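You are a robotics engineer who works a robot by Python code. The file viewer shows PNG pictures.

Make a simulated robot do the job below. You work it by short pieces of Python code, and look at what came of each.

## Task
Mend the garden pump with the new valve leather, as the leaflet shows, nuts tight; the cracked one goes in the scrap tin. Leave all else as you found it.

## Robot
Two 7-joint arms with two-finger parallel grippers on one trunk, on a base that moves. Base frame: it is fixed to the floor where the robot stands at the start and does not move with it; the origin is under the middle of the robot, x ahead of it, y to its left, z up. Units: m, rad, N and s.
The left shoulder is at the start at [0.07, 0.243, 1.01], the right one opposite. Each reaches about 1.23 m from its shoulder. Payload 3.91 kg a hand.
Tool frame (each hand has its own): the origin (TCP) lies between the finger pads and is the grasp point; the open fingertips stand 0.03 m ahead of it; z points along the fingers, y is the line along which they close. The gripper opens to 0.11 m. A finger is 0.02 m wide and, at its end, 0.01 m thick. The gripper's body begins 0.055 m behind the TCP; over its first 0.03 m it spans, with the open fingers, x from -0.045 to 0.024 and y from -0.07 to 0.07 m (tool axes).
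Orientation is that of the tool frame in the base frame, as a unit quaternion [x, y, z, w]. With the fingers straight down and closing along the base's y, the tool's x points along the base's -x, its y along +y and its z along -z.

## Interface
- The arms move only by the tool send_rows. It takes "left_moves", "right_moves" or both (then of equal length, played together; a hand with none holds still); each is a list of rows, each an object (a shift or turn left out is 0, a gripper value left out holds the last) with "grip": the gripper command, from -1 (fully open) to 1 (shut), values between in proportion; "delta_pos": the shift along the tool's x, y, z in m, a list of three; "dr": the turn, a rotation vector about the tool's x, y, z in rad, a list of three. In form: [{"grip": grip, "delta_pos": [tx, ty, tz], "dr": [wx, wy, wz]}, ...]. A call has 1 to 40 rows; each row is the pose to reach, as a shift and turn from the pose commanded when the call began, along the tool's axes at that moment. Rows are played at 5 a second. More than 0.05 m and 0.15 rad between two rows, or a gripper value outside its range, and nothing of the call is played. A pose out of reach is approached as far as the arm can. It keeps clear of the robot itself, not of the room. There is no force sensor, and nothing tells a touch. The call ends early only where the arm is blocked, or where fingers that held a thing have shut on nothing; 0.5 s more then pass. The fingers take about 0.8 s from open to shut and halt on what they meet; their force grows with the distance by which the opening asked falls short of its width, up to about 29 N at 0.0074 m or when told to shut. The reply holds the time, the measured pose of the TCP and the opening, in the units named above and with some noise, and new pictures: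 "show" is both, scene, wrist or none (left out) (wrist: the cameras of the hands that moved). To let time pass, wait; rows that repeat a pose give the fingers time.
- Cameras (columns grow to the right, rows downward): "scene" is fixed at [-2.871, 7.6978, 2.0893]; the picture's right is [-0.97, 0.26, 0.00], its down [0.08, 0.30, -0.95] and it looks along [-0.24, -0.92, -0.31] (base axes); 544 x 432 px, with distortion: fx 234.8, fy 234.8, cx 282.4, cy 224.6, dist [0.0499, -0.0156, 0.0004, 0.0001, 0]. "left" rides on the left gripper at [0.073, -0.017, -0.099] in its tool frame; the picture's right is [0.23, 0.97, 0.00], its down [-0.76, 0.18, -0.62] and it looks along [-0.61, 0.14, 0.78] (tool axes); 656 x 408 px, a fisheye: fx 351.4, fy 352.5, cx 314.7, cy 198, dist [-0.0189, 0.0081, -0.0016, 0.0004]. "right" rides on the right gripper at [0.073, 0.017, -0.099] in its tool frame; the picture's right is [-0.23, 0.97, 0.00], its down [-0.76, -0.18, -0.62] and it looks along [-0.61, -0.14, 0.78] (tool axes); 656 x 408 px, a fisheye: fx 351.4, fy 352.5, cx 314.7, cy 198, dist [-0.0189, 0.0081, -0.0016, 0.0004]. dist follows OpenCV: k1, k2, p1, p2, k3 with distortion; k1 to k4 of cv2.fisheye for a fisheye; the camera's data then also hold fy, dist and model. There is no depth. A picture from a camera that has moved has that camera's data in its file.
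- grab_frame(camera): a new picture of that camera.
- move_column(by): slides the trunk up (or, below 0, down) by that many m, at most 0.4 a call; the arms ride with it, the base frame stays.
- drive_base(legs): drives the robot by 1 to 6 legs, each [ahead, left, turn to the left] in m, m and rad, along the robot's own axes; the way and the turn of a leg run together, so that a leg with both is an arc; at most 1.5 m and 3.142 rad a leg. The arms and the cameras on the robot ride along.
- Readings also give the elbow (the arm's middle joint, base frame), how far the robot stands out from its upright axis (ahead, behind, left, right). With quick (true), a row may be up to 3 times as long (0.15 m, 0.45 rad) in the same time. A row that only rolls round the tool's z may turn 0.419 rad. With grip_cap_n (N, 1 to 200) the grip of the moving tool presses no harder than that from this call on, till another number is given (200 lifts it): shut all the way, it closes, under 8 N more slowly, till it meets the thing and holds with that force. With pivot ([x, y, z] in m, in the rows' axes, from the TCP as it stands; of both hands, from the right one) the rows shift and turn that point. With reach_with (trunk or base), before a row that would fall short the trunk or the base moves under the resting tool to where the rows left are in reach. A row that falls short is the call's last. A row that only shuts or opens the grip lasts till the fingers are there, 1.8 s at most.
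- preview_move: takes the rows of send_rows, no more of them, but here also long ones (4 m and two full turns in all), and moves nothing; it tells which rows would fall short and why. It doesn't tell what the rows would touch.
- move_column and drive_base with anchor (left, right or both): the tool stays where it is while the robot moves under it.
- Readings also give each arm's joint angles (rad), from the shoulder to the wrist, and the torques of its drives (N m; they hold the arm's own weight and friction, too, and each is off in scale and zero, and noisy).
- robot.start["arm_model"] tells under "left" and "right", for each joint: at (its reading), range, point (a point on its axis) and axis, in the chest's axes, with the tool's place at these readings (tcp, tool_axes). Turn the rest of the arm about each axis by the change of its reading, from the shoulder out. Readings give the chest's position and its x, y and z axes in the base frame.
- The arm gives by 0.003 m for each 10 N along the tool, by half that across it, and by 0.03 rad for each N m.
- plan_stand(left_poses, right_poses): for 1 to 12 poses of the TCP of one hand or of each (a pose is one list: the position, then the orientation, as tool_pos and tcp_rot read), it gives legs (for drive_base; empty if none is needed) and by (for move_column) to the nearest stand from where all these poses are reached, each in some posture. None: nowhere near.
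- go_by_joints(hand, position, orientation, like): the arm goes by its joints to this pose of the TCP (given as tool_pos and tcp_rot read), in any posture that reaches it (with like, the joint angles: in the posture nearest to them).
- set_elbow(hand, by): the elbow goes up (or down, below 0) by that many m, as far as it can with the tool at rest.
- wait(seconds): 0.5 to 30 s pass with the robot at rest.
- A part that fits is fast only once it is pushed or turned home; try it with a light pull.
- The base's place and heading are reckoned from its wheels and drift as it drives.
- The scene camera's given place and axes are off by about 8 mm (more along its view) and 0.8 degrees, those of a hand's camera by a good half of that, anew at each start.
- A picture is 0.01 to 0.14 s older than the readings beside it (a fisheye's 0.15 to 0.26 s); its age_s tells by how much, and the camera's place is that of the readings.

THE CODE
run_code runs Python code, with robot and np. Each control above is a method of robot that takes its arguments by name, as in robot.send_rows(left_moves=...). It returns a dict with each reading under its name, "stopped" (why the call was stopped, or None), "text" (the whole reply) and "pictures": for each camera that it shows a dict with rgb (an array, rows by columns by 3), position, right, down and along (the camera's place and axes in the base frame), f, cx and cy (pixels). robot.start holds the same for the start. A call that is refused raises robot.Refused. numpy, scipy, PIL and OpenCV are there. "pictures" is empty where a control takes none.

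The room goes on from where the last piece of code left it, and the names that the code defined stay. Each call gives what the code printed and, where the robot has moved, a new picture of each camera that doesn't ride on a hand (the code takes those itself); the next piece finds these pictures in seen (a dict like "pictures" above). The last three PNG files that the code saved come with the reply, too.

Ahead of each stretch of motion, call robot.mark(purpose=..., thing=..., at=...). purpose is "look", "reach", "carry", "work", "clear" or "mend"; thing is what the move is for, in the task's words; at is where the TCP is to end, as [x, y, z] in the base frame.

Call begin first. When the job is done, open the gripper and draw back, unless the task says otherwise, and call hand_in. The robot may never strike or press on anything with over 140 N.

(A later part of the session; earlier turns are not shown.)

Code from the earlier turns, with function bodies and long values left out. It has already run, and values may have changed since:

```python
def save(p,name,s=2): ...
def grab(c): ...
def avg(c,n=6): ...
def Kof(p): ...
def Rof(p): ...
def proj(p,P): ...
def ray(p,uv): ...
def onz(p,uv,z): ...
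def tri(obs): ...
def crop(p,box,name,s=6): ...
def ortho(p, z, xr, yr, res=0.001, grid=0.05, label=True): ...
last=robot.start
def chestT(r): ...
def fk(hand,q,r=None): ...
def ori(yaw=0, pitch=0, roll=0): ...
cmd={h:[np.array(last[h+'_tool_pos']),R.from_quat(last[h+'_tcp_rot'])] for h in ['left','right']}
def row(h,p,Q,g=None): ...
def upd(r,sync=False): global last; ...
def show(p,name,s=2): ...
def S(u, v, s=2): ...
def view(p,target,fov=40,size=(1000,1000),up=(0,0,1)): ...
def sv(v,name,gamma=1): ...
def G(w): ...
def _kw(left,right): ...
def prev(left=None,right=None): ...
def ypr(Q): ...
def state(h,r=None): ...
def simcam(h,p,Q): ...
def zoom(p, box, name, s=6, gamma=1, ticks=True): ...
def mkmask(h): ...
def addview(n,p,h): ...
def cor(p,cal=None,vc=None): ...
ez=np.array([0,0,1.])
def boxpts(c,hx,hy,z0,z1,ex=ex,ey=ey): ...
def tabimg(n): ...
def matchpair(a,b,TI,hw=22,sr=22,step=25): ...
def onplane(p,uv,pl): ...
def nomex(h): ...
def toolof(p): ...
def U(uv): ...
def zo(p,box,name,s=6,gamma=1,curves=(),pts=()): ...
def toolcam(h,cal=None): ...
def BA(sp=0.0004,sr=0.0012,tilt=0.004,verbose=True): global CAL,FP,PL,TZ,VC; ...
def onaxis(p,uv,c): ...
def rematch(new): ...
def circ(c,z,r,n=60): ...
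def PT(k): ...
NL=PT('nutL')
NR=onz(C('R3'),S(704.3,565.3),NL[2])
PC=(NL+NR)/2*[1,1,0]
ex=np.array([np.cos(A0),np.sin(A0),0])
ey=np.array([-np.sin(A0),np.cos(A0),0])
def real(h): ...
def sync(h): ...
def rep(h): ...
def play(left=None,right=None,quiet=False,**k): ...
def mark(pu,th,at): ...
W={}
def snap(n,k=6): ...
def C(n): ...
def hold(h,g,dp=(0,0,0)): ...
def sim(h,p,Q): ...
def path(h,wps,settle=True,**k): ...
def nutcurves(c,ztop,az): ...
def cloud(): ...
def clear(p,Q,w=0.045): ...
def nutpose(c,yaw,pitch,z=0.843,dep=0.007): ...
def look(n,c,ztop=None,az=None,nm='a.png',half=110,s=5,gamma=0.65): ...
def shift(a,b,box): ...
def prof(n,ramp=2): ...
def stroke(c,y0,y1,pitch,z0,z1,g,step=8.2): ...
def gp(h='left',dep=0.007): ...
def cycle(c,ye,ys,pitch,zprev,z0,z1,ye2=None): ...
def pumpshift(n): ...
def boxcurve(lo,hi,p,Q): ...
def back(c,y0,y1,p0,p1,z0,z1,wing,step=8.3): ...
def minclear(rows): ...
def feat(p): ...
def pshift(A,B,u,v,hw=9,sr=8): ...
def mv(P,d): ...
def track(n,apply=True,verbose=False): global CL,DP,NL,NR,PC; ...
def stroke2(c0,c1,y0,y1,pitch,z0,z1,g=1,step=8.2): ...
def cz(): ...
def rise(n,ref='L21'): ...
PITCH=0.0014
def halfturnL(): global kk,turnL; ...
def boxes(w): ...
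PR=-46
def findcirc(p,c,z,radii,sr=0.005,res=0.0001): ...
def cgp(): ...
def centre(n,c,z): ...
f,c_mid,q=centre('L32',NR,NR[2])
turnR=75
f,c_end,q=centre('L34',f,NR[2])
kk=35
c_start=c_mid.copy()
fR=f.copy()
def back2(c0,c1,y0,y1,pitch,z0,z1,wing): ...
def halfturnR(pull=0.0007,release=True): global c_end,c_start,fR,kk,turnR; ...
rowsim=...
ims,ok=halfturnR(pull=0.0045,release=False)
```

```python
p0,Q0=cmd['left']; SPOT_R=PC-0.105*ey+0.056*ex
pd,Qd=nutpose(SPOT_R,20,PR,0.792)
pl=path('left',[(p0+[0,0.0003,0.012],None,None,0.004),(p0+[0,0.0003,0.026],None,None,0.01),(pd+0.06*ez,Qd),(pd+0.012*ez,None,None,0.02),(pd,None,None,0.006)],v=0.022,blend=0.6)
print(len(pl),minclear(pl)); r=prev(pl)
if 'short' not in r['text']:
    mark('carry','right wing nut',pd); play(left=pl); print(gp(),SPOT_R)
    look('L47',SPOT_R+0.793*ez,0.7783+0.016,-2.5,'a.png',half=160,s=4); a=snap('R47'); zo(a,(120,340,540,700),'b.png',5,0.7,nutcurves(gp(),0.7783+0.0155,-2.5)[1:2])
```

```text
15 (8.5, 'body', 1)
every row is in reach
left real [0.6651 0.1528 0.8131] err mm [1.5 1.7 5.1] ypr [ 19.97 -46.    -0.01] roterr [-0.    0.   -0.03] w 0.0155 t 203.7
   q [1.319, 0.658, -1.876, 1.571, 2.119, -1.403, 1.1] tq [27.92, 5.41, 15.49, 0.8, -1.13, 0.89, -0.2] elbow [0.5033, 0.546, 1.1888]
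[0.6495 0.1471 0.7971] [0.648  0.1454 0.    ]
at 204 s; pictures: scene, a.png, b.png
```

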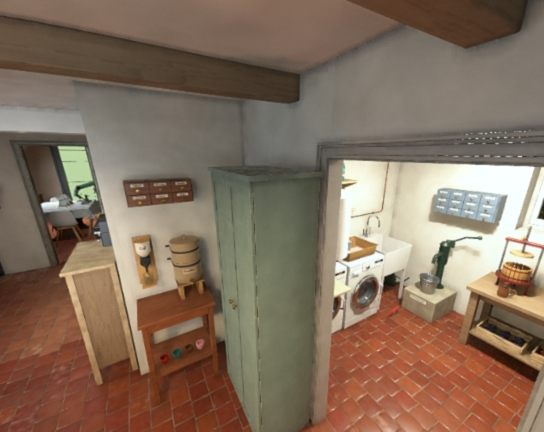

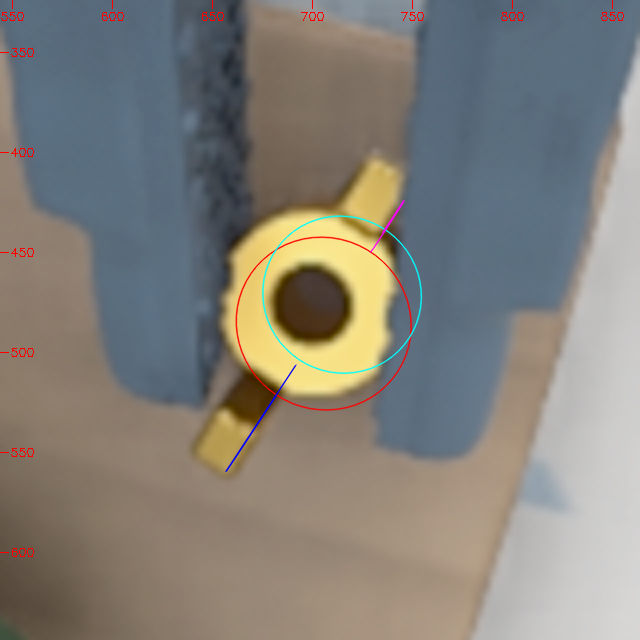

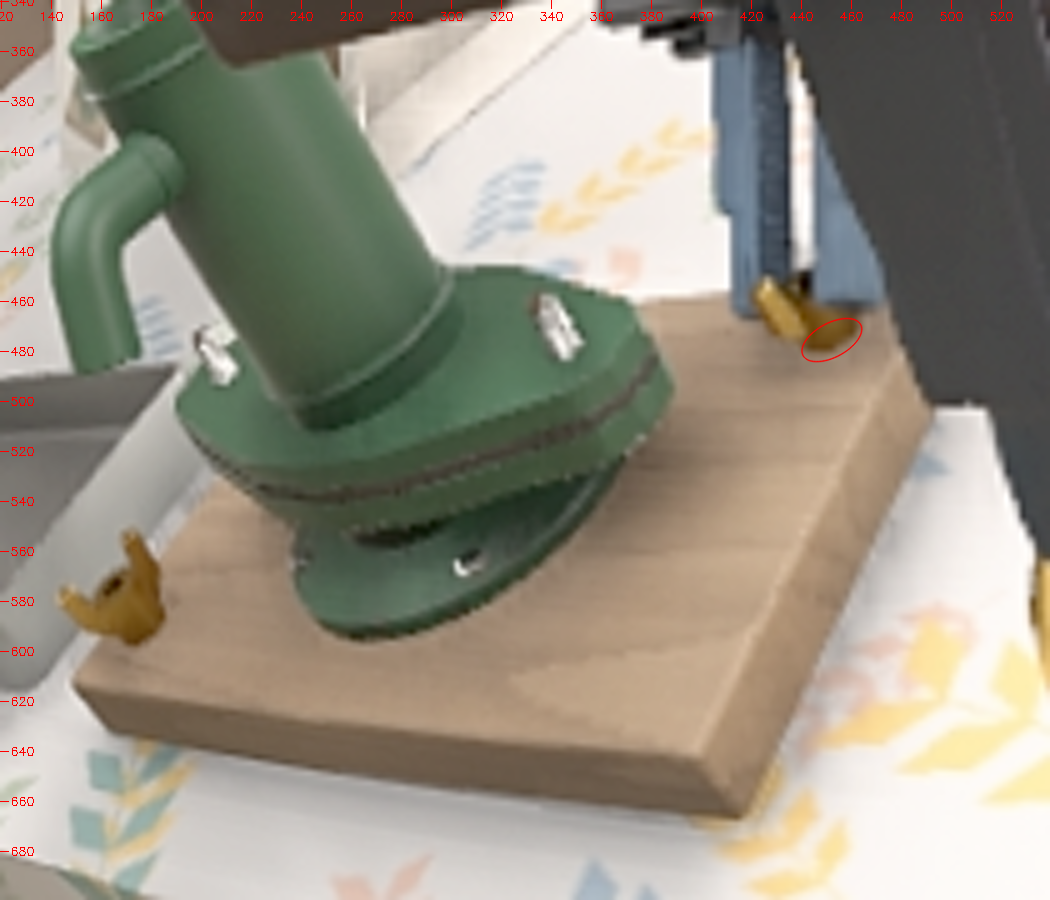

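```python
g=G(0.034); mark('clear','right wing nut',cmd['left'][0]); play(left=hold('left',g)); snap('L48')
SPOT_R,q=findcirc(C('L48'),gp(),0.797,(0.0037,0.009)); print(SPOT_R,q,gp()); SPOT_R_CMD=cgp()+(SPOT_R-gp())*[1,1,0]
PB=PC+[-0.0005,-0.001,0.921]; QB=ori(16.1)
wl=[([0.675,0.15,0.87],ori(20,-40),g),([0.64,0.18,0.975],ori(18,-18),G(0.06)),(PB+0.095*ez+0.01*ex,ori(16.1,-2),G(0.085)),(PB+0.06*ez,QB,G(0.085),0.025),(PB,QB,G(0.08),0.02)]
pl=path('left',wl,v=0.03,w=0.13,blend=0.8); print(len(pl),minclear(pl)); r=prev(pl)
if 'short' not in r['text'] and minclear(pl)[0]>8:
    mark('reach','barrel of the garden pump',PB); play(left=pl)
    a=snap('L49',10); snap('R49',10)
    zo(a,(250,250,1150,816),'a.png',3,0.7,[circ(PC,0.943,0.029),circ(PC,0.943,0.0235),circ(NL,0.842,0.0035),circ(NR,0.842,0.0035)])
    print(findcirc(a,PC,0.943,(0.029,0.0235)),findcirc(a,NL,0.842,(0.0035,)),findcirc(a,NR,0.842,(0.0035,)),PC,NL,NR)
```

```text
left real [0.6649 0.1523 0.8091] err mm [1.3 1.2 1.1] ypr [ 19.82 -46.29  -0.16] roterr [-0.2   0.23 -0.06] w 0.0338 t 204.3
   q [1.314, 0.656, -1.876, 1.569, 2.121, -1.403, 1.094] tq [31.42, 7.75, 18.93, 1.95, -0.07, -0.16, -0.17] elbow [0.5022, 0.5461, 1.1858]
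[0.6503 0.1464 0.797 ] 0.944761335849762 [0.6493 0.1466 0.7932]
17 (10.2, 'f1', 14)
every row is in reach
left real [0.566  0.2297 0.9208] err mm [ 1.5  0.1 -0.2] ypr [16.23  0.09  0.04] roterr [ 0.07 -0.08  0.13] w 0.0799 t 208.5
   q [1.56, 0.963, -2.002, 2.258, 1.251, -1.248, 1.639] tq [24.37, 2.44, 19.07, 3.19, -0.23, -0.14, -0.14] elbow [0.4065, 0.6664, 1.2979]
(array([0.5663, 0.2287, 0.943 ]), 0.49561262130737305) (array([0.5468, 0.2976, 0.842 ]), 0.6474918127059937) (array([0.5859, 0.1592, 0.842 ]), 0.7030172348022461) [0.565  0.2306 0.    ] [0.5451 0.2997 0.8435] [0.5848 0.1616 0.8435]
at 209 s; pictures: scene, a.png
```

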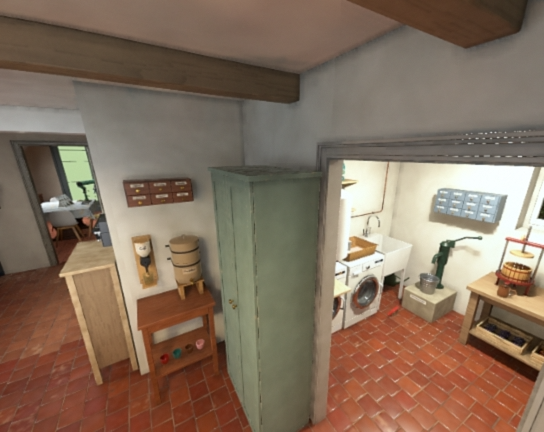

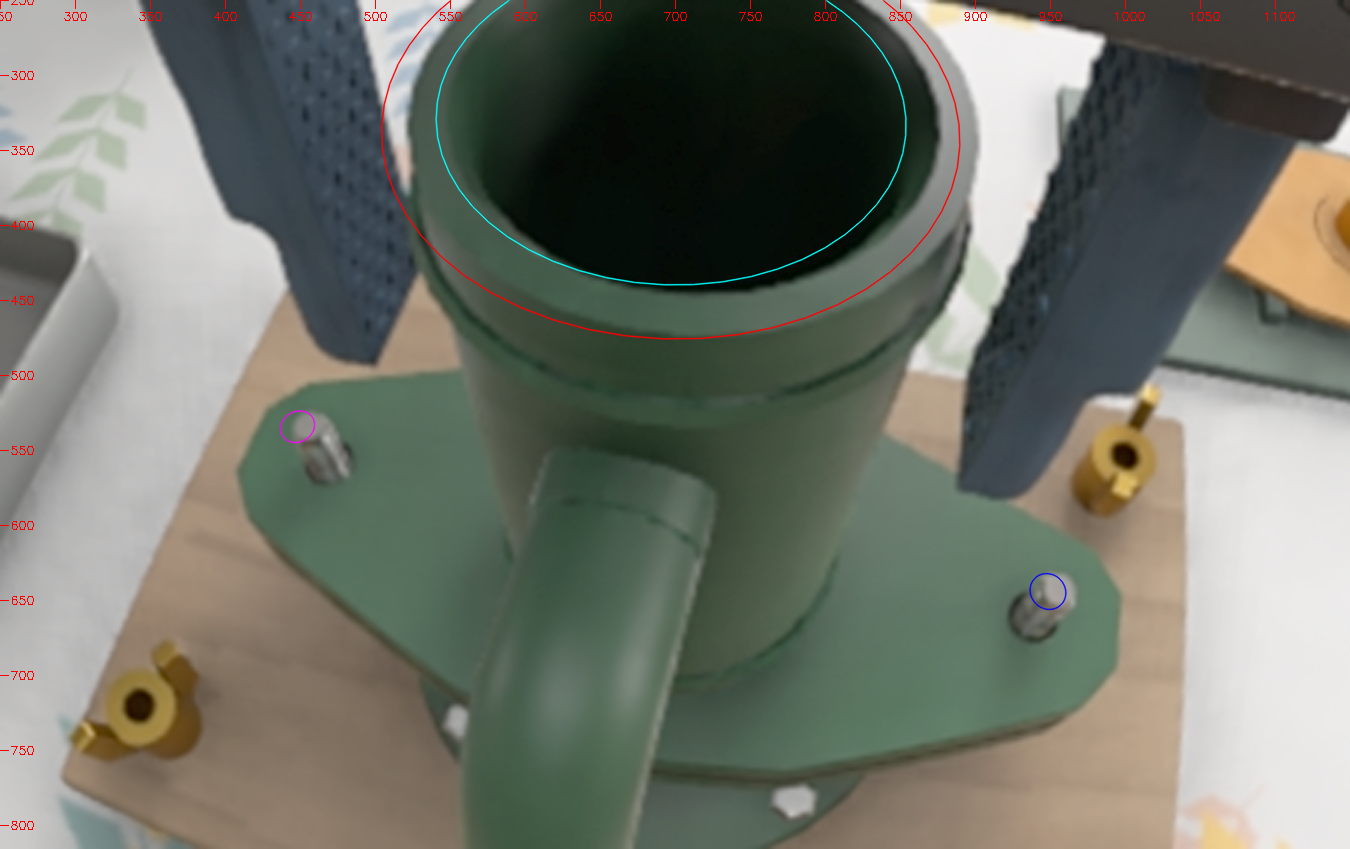

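```python
NL=np.array([0.5468,0.2976,0.8435]); NR=np.array([0.5859,0.1592,0.8435]); PC=(NL+NR)/2*[1,1,0]
mark('work','barrel of the garden pump',cmd['left'][0]+0.045*ez)
play(left=hold('left',1,(0.0002,-0.0009,0))); BAR_REAL=real('left'); BAR_CMD=list(cmd['left']); snap('L50',10); snap('R50')
p0,Q0=cmd['left']; play(left=[(p0+d*ez,Q0,1) for d in (0.002,0.005,0.009,0.014,0.02,0.027,0.035,0.042,0.0448,0.045)])
a=snap('L51',10); show(a,'a.png'); zoom(snap('R51'),(100,300,540,700),'b.png',5,0.7);
```

```text
left real [0.5659 0.2294 0.921 ] err mm [ 1.2  0.7 -0. ] ypr [16.26  0.06 -0.03] roterr [-0.02 -0.07  0.16] w 0.0579 t 209.6
   q [1.56, 0.965, -2.0, 2.26, 1.251, -1.246, 1.639] tq [24.39, 1.72, 19.41, 3.11, -0.18, 0.26, -0.2] elbow [0.4076, 0.6688, 1.2985]
left real [0.5636 0.2298 0.968 ] err mm [-1.1  1.1  2. ] ypr [16.23  0.15 -0.2 ] roterr [-0.15 -0.2   0.13] w 0.0579 t 212.1
   q [1.621, 0.986, -1.965, 2.3, 1.325, -1.295, 1.632] tq [28.18, 1.15, 25.21, 3.37, -0.21, -0.14, -0.15] elbow [0.3941, 0.674, 1.3154]
at 212 s; pictures: scene, a.png, b.png
```

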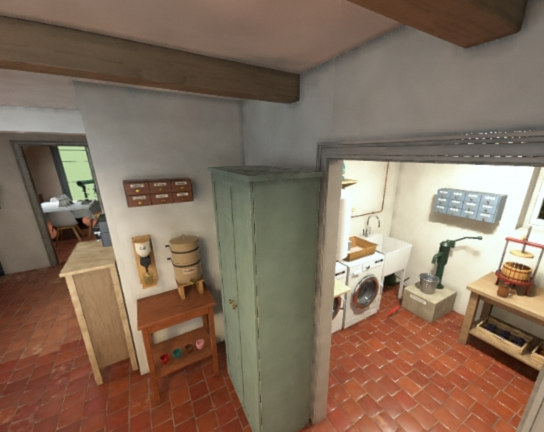

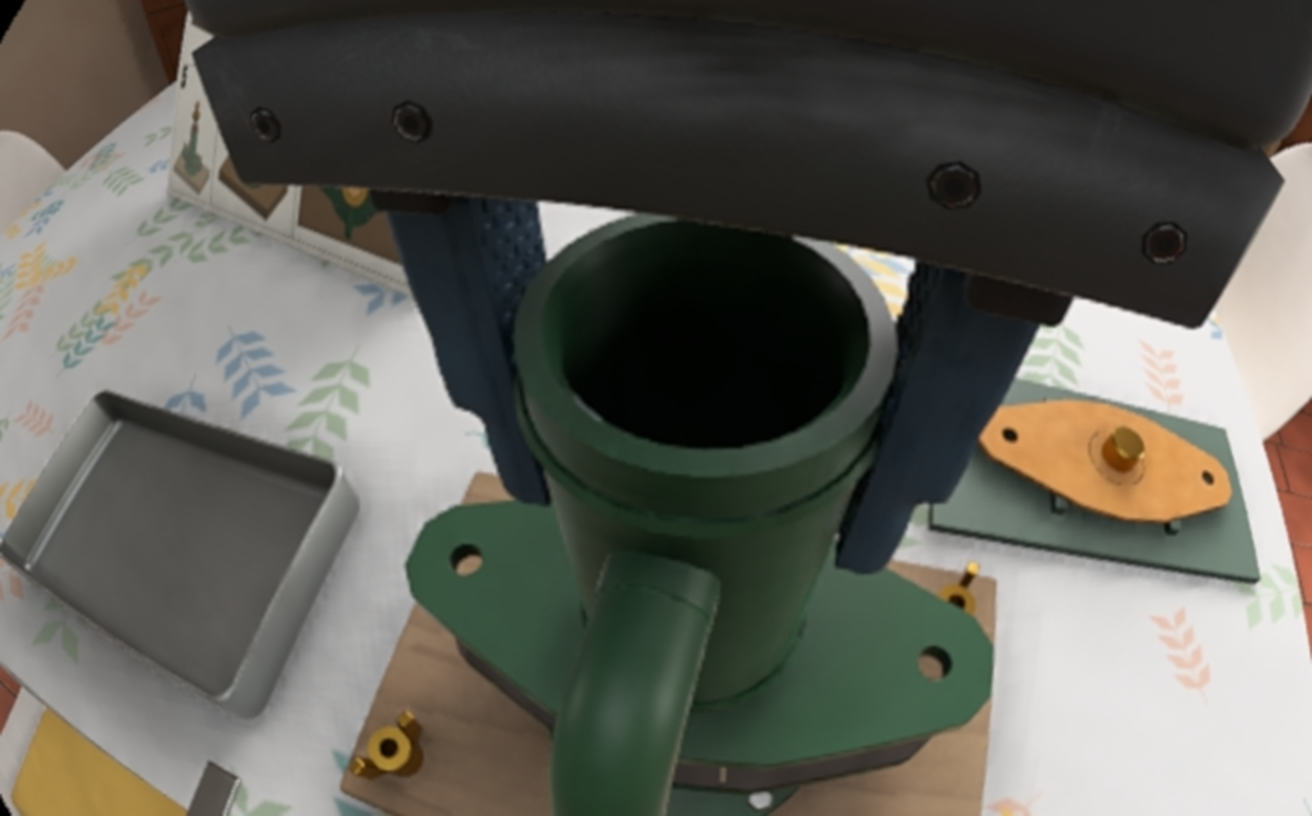

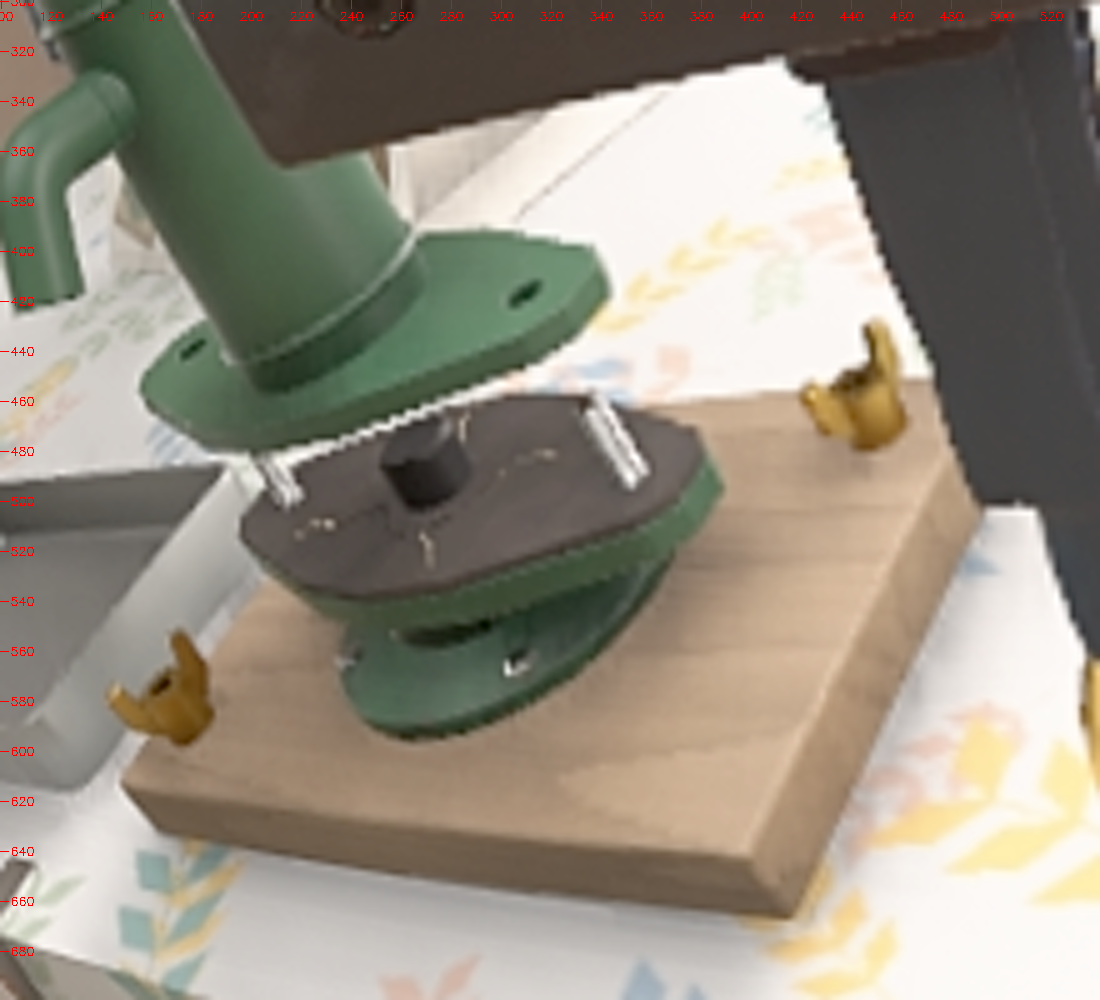

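```python
print('stud foot',onaxis(C('R51'),S(354,491),NR),'top',onaxis(C('R51'),S(337,461),NR),'knob top',onaxis(C('R51'),S(266,476),PC),'knob foot',onaxis(C('R51'),S(274,494),PC))
for n,a,b in [('tin far-left',(103,393),(44,618)),('tin far-right',(338,463),(279,590)),('tin near-right',(227,702),(279,793)),('tin near-left',(0,541),(28,780))]:
    print(n,tri([(C('L51'),S(*a)),(C('R3'),S(*b))]))
print('tin floor',tri([(C('L51'),S(124,424)),(C('R3'),S(70,642))]))
print('new knob',tri([(C('L51'),S(1127,443)),(C('L2'),S(536,329)),(C('L3'),S(664,399.5)),(C('R4'),S(917,355))]))
print('holes',tri([(C('L51'),S(1010,435)),(C('L3'),S(621,442))]),tri([(C('L51'),S(1208,478)),(C('L3'),S(699,390))]))
SPOT_B=np.array([0.74,0.35,0.8575]); p0,Q0=cmd['left']
pl=path('left',[(SPOT_B*[1,1,0]+0.96*ez,None),(SPOT_B+0.012*ez,None,None,0.025),(SPOT_B,None,None,0.005)],v=0.03,blend=0.9)
mark('carry','barrel of the garden pump',SPOT_B); play(left=pl)
show(snap('L52',8),'a.png',1.5); zoom(snap('R52'),(100,300,540,700),'b.png',4,0.7);
```

```text
stud foot [0.5851 0.1596 0.8182] top [0.5854 0.1594 0.8414] knob top [0.5656 0.2287 0.835 ] knob foot [0.5637 0.2293 0.821 ]
tin far-left (array([0.506 , 0.6858, 0.7695]), [1.029009834295554, 0.9181384505644973])
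tin far-right (array([0.5642, 0.4244, 0.8036]), [1.1091498237189814, 0.8423299643824829])
tin near-right (array([0.4387, 0.4054, 0.7748]), [0.8918433121761359, 0.6904967620405827])
tin near-left (array([0.3784, 0.6274, 0.7857]), [1.224617874743046, 1.094209969806857])
tin floor (array([0.5023, 0.6828, 0.7355]), [0.4112830451285867, 0.3671178292353572])
new knob (array([0.7978, 0.0743, 0.7856]), [0.9219672635086075, 0.31394452181324667, 0.490849551568316, 0.5214448715803663])
holes (array([0.7782, 0.1421, 0.7713]), [0.3181372237282784, 0.22144536490622643]) (array([0.8196, 0.0026, 0.7707]), [0.4111739397863997, 0.26015846426744094])
left real [0.7394 0.3512 0.86  ] err mm [-0.6  1.2  2.5] ypr [16.3   0.23 -0.24] roterr [-0.17 -0.29  0.19] w 0.0579 t 215.6
   q [1.525, 0.962, -1.99, 1.813, 1.398, -1.127, 1.187] tq [33.43, 3.29, 29.28, 1.8, -0.35, -0.09, -0.11] elbow [0.4086, 0.665, 1.2851]
at 216 s; pictures: scene, a.png, b.png
```

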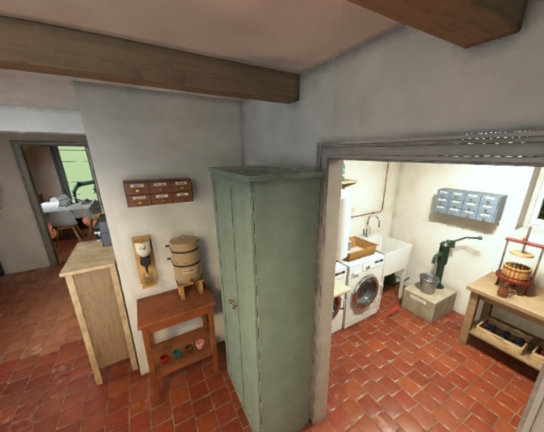

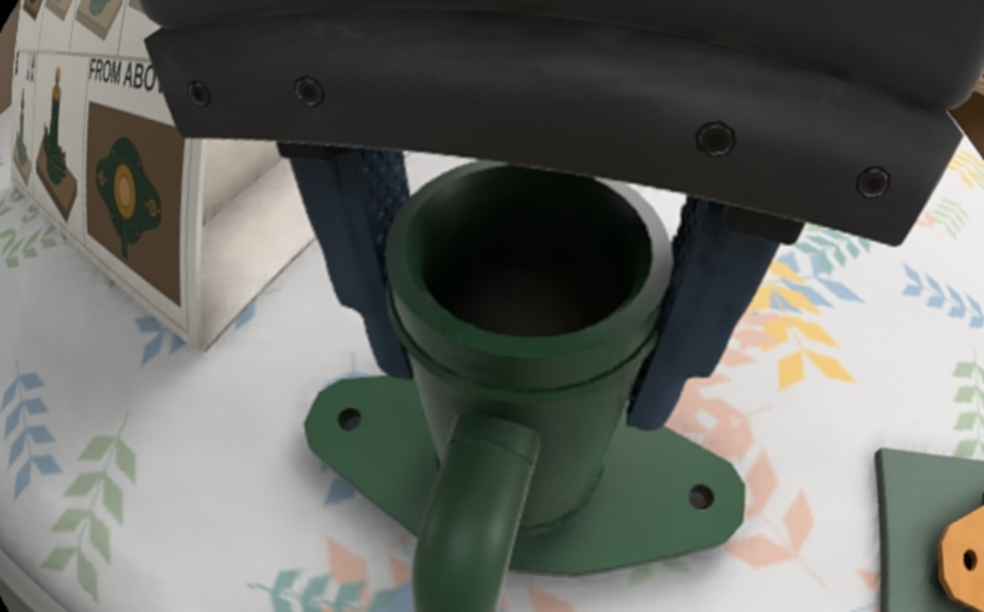

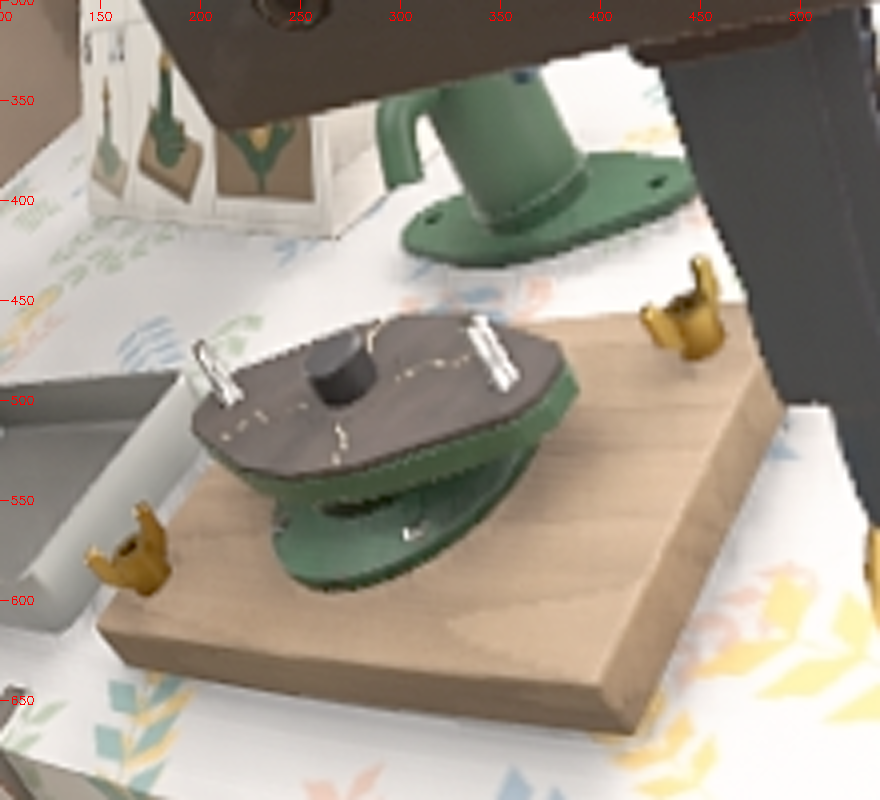

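```python
p0,Q0=cmd['left']; play(left=[(p0-d*ez,Q0,1) for d in (0.002,0.0036,0.004)])
snap('L53',8); snap('R53'); print(pshift(feat(W['R52']),feat(W['R53']),316,412),pshift(feat(W['L52']),feat(W['L53']),466,559),pshift(feat(W['L50']),feat(W['L53']),660,590),pshift(feat(W['L51']),feat(W['L53']),660,590))
sv(np.hstack([zoom(W[n],(270,330,460,460),None,7,0.7) for n in ('R52','R53')]),'a.png')
sv(np.hstack([ortho(C(n),0.785,(0.35,0.62),(0.35,0.7),0.0006,0.05) for n in ('L51','R3')]),'b.png')
for n,a,b in [('tin far-left',(103,393),(88,495)),('tin far-right',(338,463),(191,486)),('tin near-right',(227,702),(108,591))]:
    print(n,tri([(C('L51'),S(*a)),(C('R32'),S(*b))]))
```

```text
left real [0.7404 0.3516 0.8564] err mm [0.4 1.6 2.9] ypr [16.27  0.09 -0.1 ] roterr [-0.07 -0.12  0.17] w 0.0579 t 216.3
   q [1.52, 0.958, -1.99, 1.808, 1.395, -1.126, 1.187] tq [34.5, 4.75, 28.59, 1.47, -0.23, 0.06, -0.12] elbow [0.4083, 0.6637, 1.2815]
(array([1.0405, 0.9012]), 0.9759359955787659) (array([-0.1461,  0.0054]), 0.9670498371124268) (array([-0.0889, -0.1962]), 0.8659132122993469) (array([-0.2633, -0.3005]), 0.896006166934967)
tin far-left (array([0.5047, 0.6512, 0.7889]), [0.33642721383928326, 0.19908667527464904])
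tin far-right (array([0.5705, 0.441 , 0.7861]), [0.531317690890247, 0.290627390795228])
tin near-right (array([0.4415, 0.3961, 0.7887]), [0.18274870093762946, 0.09863220857126764])
at 216 s; pictures: scene, a.png, b.png
```

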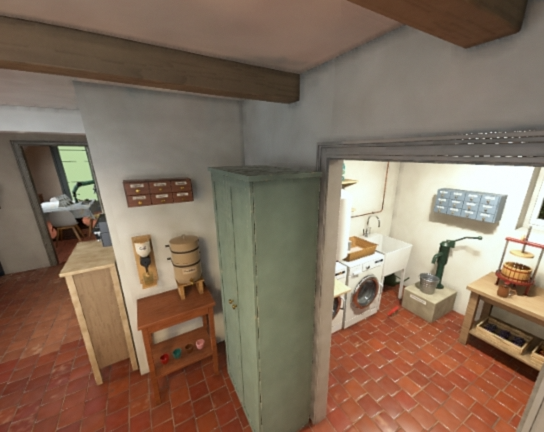

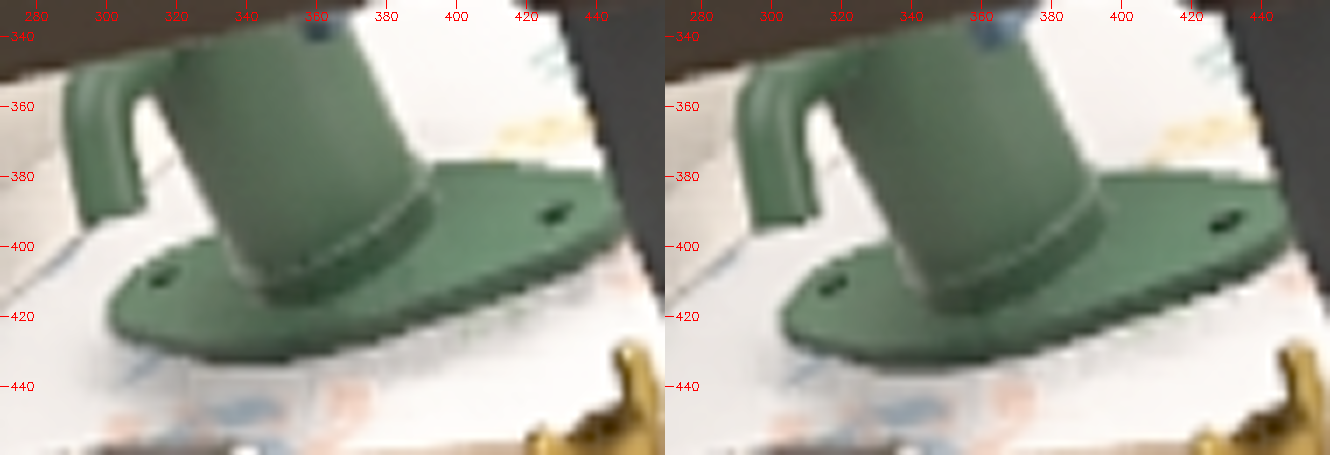

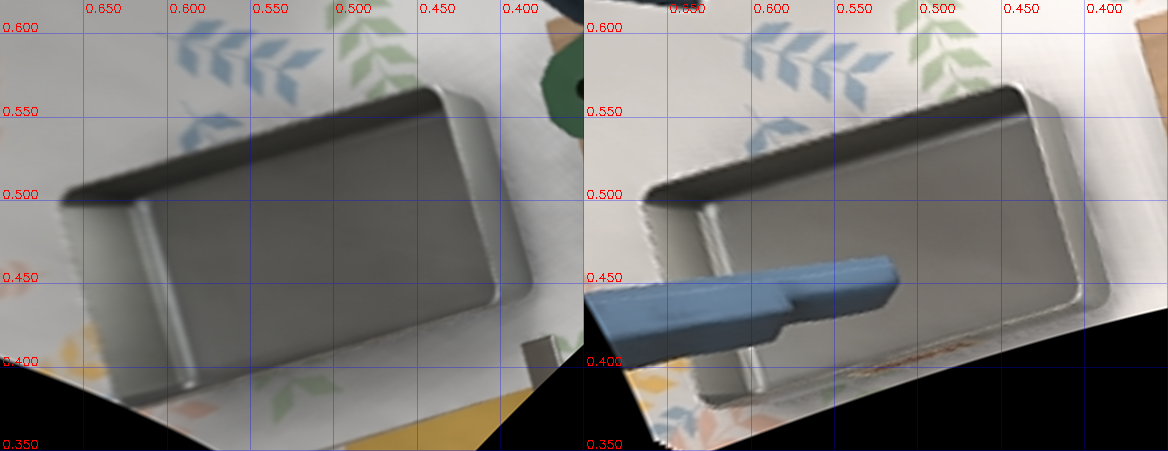

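```python
p0,Q0=cmd['left']; g=G(0.082)
mark('clear','barrel of the garden pump',p0+0.08*ez)
play(left=[(p0-0.001*ez,Q0,1),(p0-0.001*ez,Q0,g)]); snap('L54',8); snap('R54'); BAR_SET=list(cmd['left']); BAR_SET_REAL=real('left')
print(pshift(feat(W['R53']),feat(W['R54']),318,414),pshift(feat(W['L53']),feat(W['L54']),466,559),pshift(feat(W['L53']),feat(W['L54']),934,662))
p0=cmd['left'][0]; QL=ori(15.8); PLE=PC+[-0.0006,-0.0008,0.8515]
pl=path('left',[(p0+0.085*ez,None,g,0.025),(PLE+0.07*ez+0.02*ex,QL,G(0.045)),(PLE+0.03*ez,QL,G(0.045),0.025),(PLE,QL,G(0.04),0.012)],v=0.035,blend=0.8)
print([(round(float(np.linalg.norm((x[0]-p0)[:2])),3),round(x[0][2]-0.03,3)) for x in pl[:8]])
mark('reach','cracked valve leather',PLE); play(left=pl)
a=snap('L55',10); snap('R55')
zo(a,(250,250,1150,816),'a.png',3,0.6,[circ(PC,0.835,0.01),circ(NL,0.842,0.0035),circ(NR,0.842,0.0035)])
print(findcirc(a,PC,0.835,(0.01,)),findcirc(a,NL,0.842,(0.0035,)),findcirc(a,NR,0.842,(0.0035,)),PC,NL,NR); zoom(W['R55'],(100,300,540,700),'b.png',4,0.7);
```

```text
left real [0.7404 0.3496 0.8542] err mm [ 0.4 -0.4  1.7] ypr [16.23  0.17 -0.22] roterr [-0.16 -0.22  0.13] w 0.0819 t 217.2
   q [1.515, 0.956, -1.988, 1.803, 1.396, -1.122, 1.183] tq [28.36, 4.63, 21.37, 0.97, -0.33, -0.08, -0.09] elbow [0.4098, 0.6649, 1.2821]
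(array([0.6869, 0.4248]), 0.9406332969665527) (array([-1.0418, -0.808 ]), 0.9738997220993042) (array([-0.8593, -0.4937]), 0.9653136730194092)
[(0.0, np.float64(0.833)), (0.0, np.float64(0.851)), (0.001, np.float64(0.874)), (0.006, np.float64(0.893)), (0.024, np.float64(0.903)), (0.053, np.float64(0.903)), (0.086, np.float64(0.9)), (0.12, np.float64(0.898))]
left real [0.5668 0.2301 0.8531] err mm [1.1 2.5 1.6] ypr [15.99  0.11 -0.24] roterr [-0.2  -0.17  0.19] w 0.0411 t 220.7
   q [1.471, 0.927, -2.04, 2.189, 1.155, -1.173, 1.646] tq [25.42, 5.95, 18.15, 4.15, -0.3, 0.01, -0.22] elbow [0.4198, 0.6553, 1.2652]
(array([0.5657, 0.231 , 0.835 ]), 0.6974314451217651) (array([0.5464, 0.3006, 0.842 ]), 0.40993762016296387) (array([0.5864, 0.163 , 0.842 ]), 0.41107866168022156) [0.5663 0.2284 0.    ] [0.5468 0.2976 0.8435] [0.5859 0.1592 0.8435]
at 221 s; pictures: scene, a.png, b.png
```

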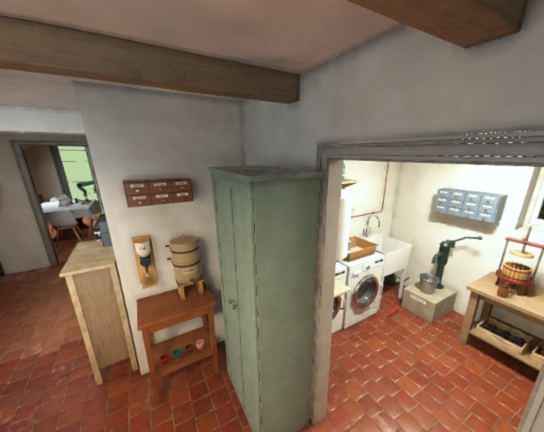

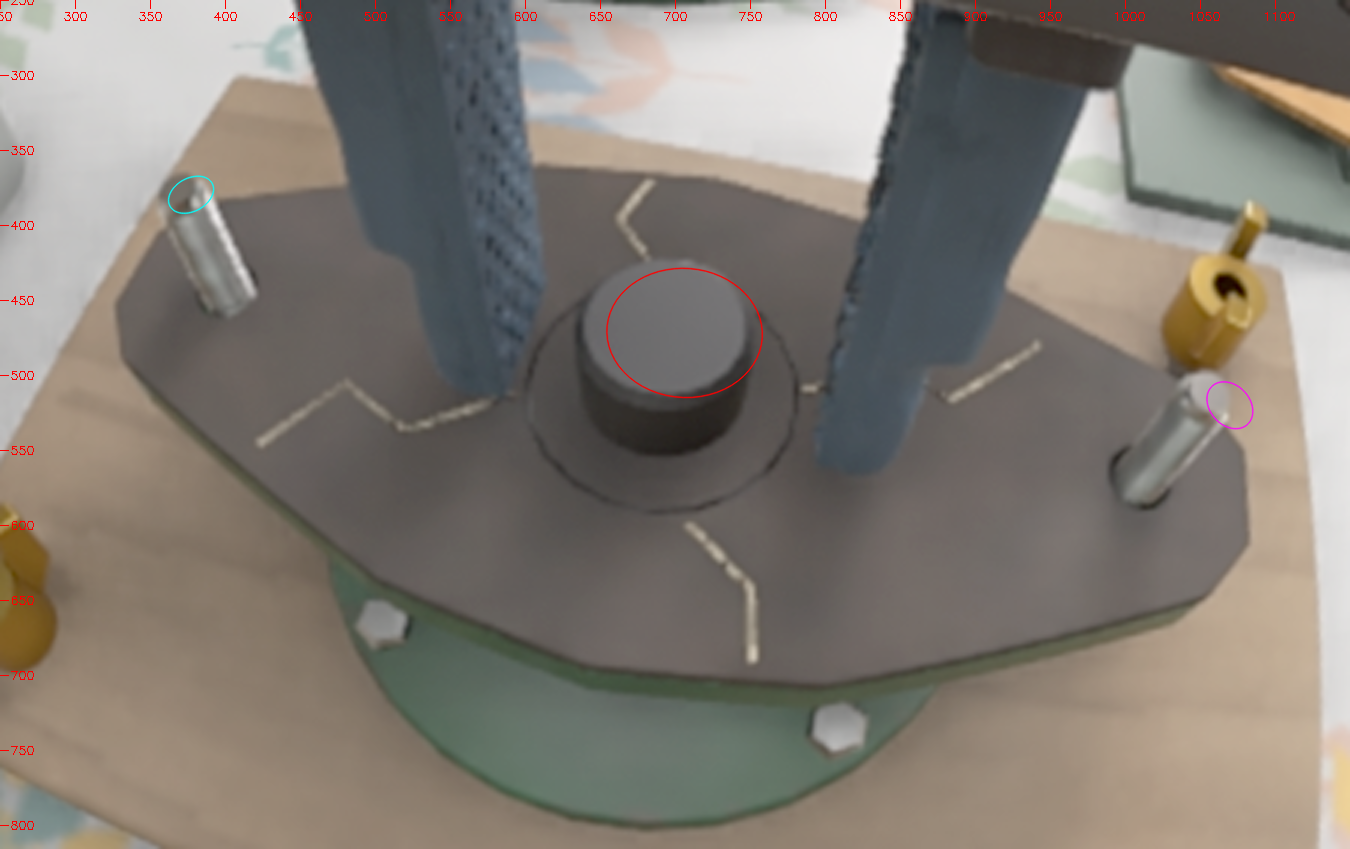

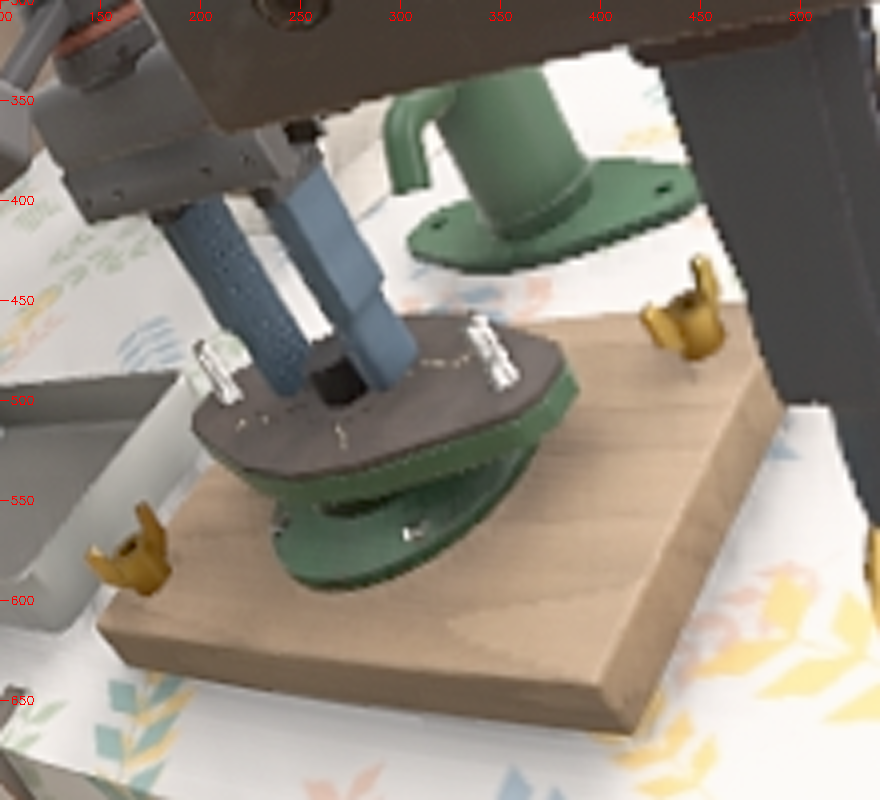

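```python
mark('work','cracked valve leather',cmd['left'][0]+0.04*ez)
play(left=hold('left',1,(-0.0007,0.001,-0.001))); snap('L56',10); snap('R56'); LEA_CMD=list(cmd['left']); LEA_REAL=real('left')
if 0.017<last['left_width']<0.025:
    p0,Q0=cmd['left']; play(left=[(p0+d*ez,Q0,1) for d in (0.002,0.005,0.009,0.013,0.018,0.023,0.029,0.034,0.0368,0.037)])
    a=snap('L57',10); show(a,'a.png',1.5); zoom(snap('R57'),(100,300,540,700),'b.png',4,0.7)
    d1,m1=pshift(feat(W['L56']),feat(W['L57']),745,640,14,10); d2,m2=pshift(feat(W['L56']),feat(W['L57']),480,520,14,10); print(d1,m1,d2,m2)
    if min(m1,m2)>0.7 and max(abs(d1).max(),abs(d2).max())<6 and not last['stopped']:
        TIN=np.array([0.473,0.530,p0[2]-0.057])
        pl=path('left',[(p0+0.055*ez+0.05*ey,None),(TIN+0.085*ez-0.02*ey,None),(TIN+0.02*ez,None,None,0.025),(TIN,None,None,0.01)],v=0.035,blend=0.8)
        mark('carry','cracked valve leather',TIN); play(left=pl); show(snap('L58'),'c.png',1.5)
```

```text
left real [0.5663 0.2294 0.8526] err mm [1.3 0.8 2.1] ypr [15.94 -0.12 -0.35] roterr [-0.38  0.02  0.14] w 0.0227 t 221.4
   q [1.468, 0.93, -2.042, 2.19, 1.154, -1.171, 1.644] tq [25.21, 4.91, 18.48, 4.18, -0.3, -0.19, -0.12] elbow [0.418, 0.6569, 1.2654]
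left real [0.5659 0.23   0.8875] err mm [0.8 1.4 0. ] ypr [15.91  0.05 -0.4 ] roterr [-0.37 -0.16  0.11] w 0.0227 t 223.7
   q [1.506, 0.951, -2.011, 2.229, 1.201, -1.215, 1.637] tq [24.96, 3.89, 19.1, 3.85, -0.34, -0.13, -0.08] elbow [0.4069, 0.6627, 1.2781]
[0.0688 0.1023] 0.98846435546875 [-0.0866 -0.0124] 0.9878409504890442
left real [0.4716 0.5309 0.7946] err mm [-1.4  0.9  1.1] ypr [15.88  0.13 -0.03] roterr [ 0.   -0.13  0.08] w 0.0227 t 227.2
   q [1.471, 1.492, -2.185, 2.129, 1.105, -0.981, 1.068] tq [12.15, 7.4, 16.79, 3.93, -0.42, -0.16, -0.09] elbow [0.1397, 0.7767, 1.2863]
at 227 s; pictures: scene, a.png, b.png, c.png
```

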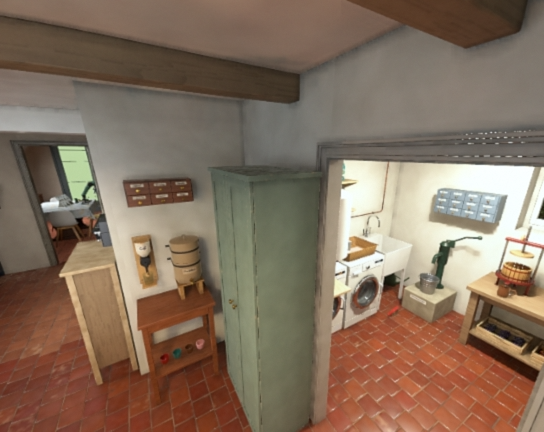

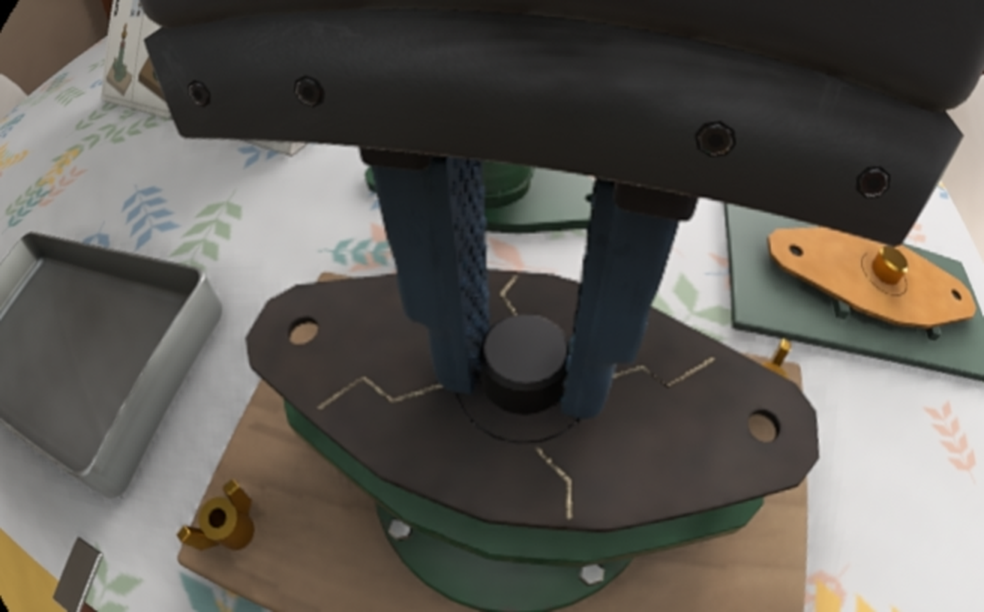

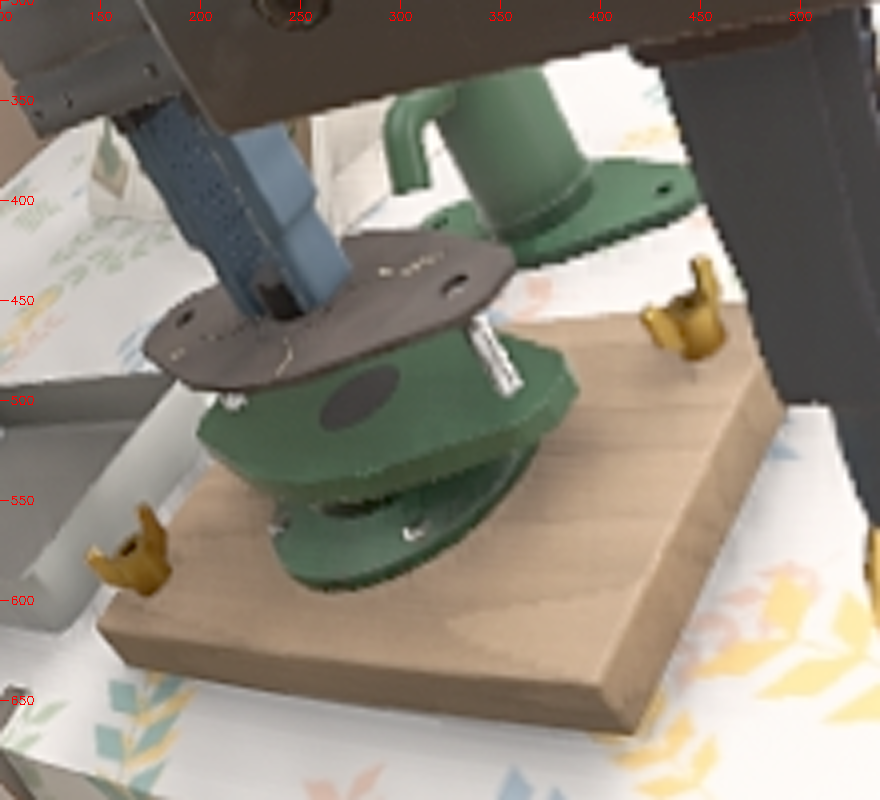

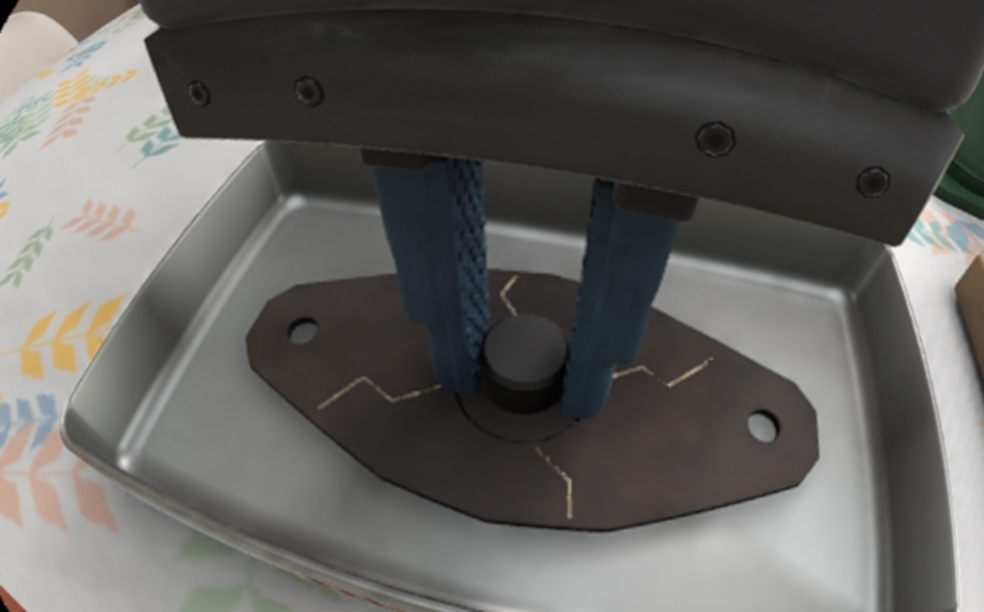

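```python
p0,Q0=cmd['left']; g=G(0.042)
mark('clear','cracked valve leather',p0+0.08*ez); play(left=[(p0-0.0015*ez,Q0,1),(p0-0.0015*ez,Q0,g)],quiet=True); show(snap('L59',3),'c.png',1.2)
NEW=np.array([0.7975,0.0735,0.805]); QN=ori(16.1)
pl=path('left',[(p0+0.07*ez,None,g,0.03),([0.55,0.42,0.935],None),([0.74,0.16,0.935],QN),(NEW+0.045*ez,QN,g,0.035),(NEW,QN,g,0.015)],v=0.045,blend=0.8)
mark('reach','new valve leather',NEW); play(left=pl)
a=snap('L60',10); snap('R60',10); rp=real('left')[0]
zo(a,(250,250,1150,816),'a.png',3,0.9,[circ(rp,0.788,0.0113),circ(rp+0.072*ey,0.7715,0.0045),circ(rp-0.072*ey,0.7715,0.0045)])
hl=findcirc(a,rp+0.072*ey,0.7715,(0.0047,));hr=findcirc(a,rp-0.072*ey,0.7715,(0.0047,)); d=hl[0]-hr[0]
print(findcirc(a,rp,0.788,(0.0105,)),hl,hr,(hl[0]+hr[0])/2,np.linalg.norm(d),np.degrees(np.arctan2(-d[0],d[1]))); zoom(W['R60'],(0,300,540,700),'b.png',4,0.7);
```

```text
left real [0.798  0.0749 0.8081] err mm [0.5 1.4 3.1] ypr [16.01  0.01 -0.16] roterr [-0.15 -0.05 -0.09] w 0.0421 t 232.5
   q [1.391, 0.496, -1.888, 1.578, 1.368, -1.168, 1.433] tq [35.42, 3.53, 22.01, 1.17, -0.36, -0.01, -0.2] elbow [0.5538, 0.4671, 1.217]
(array([0.797 , 0.0733, 0.788 ]), 0.9350295066833496) (array([0.7774, 0.1416, 0.7715]), 0.943952202796936) (array([0.8174, 0.0053, 0.7715]), 0.9672487378120422) [0.7974 0.0735 0.7715] 0.14202408580709902 16.347622100971122
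at 233 s; pictures: scene, c.png, a.png, b.png
```

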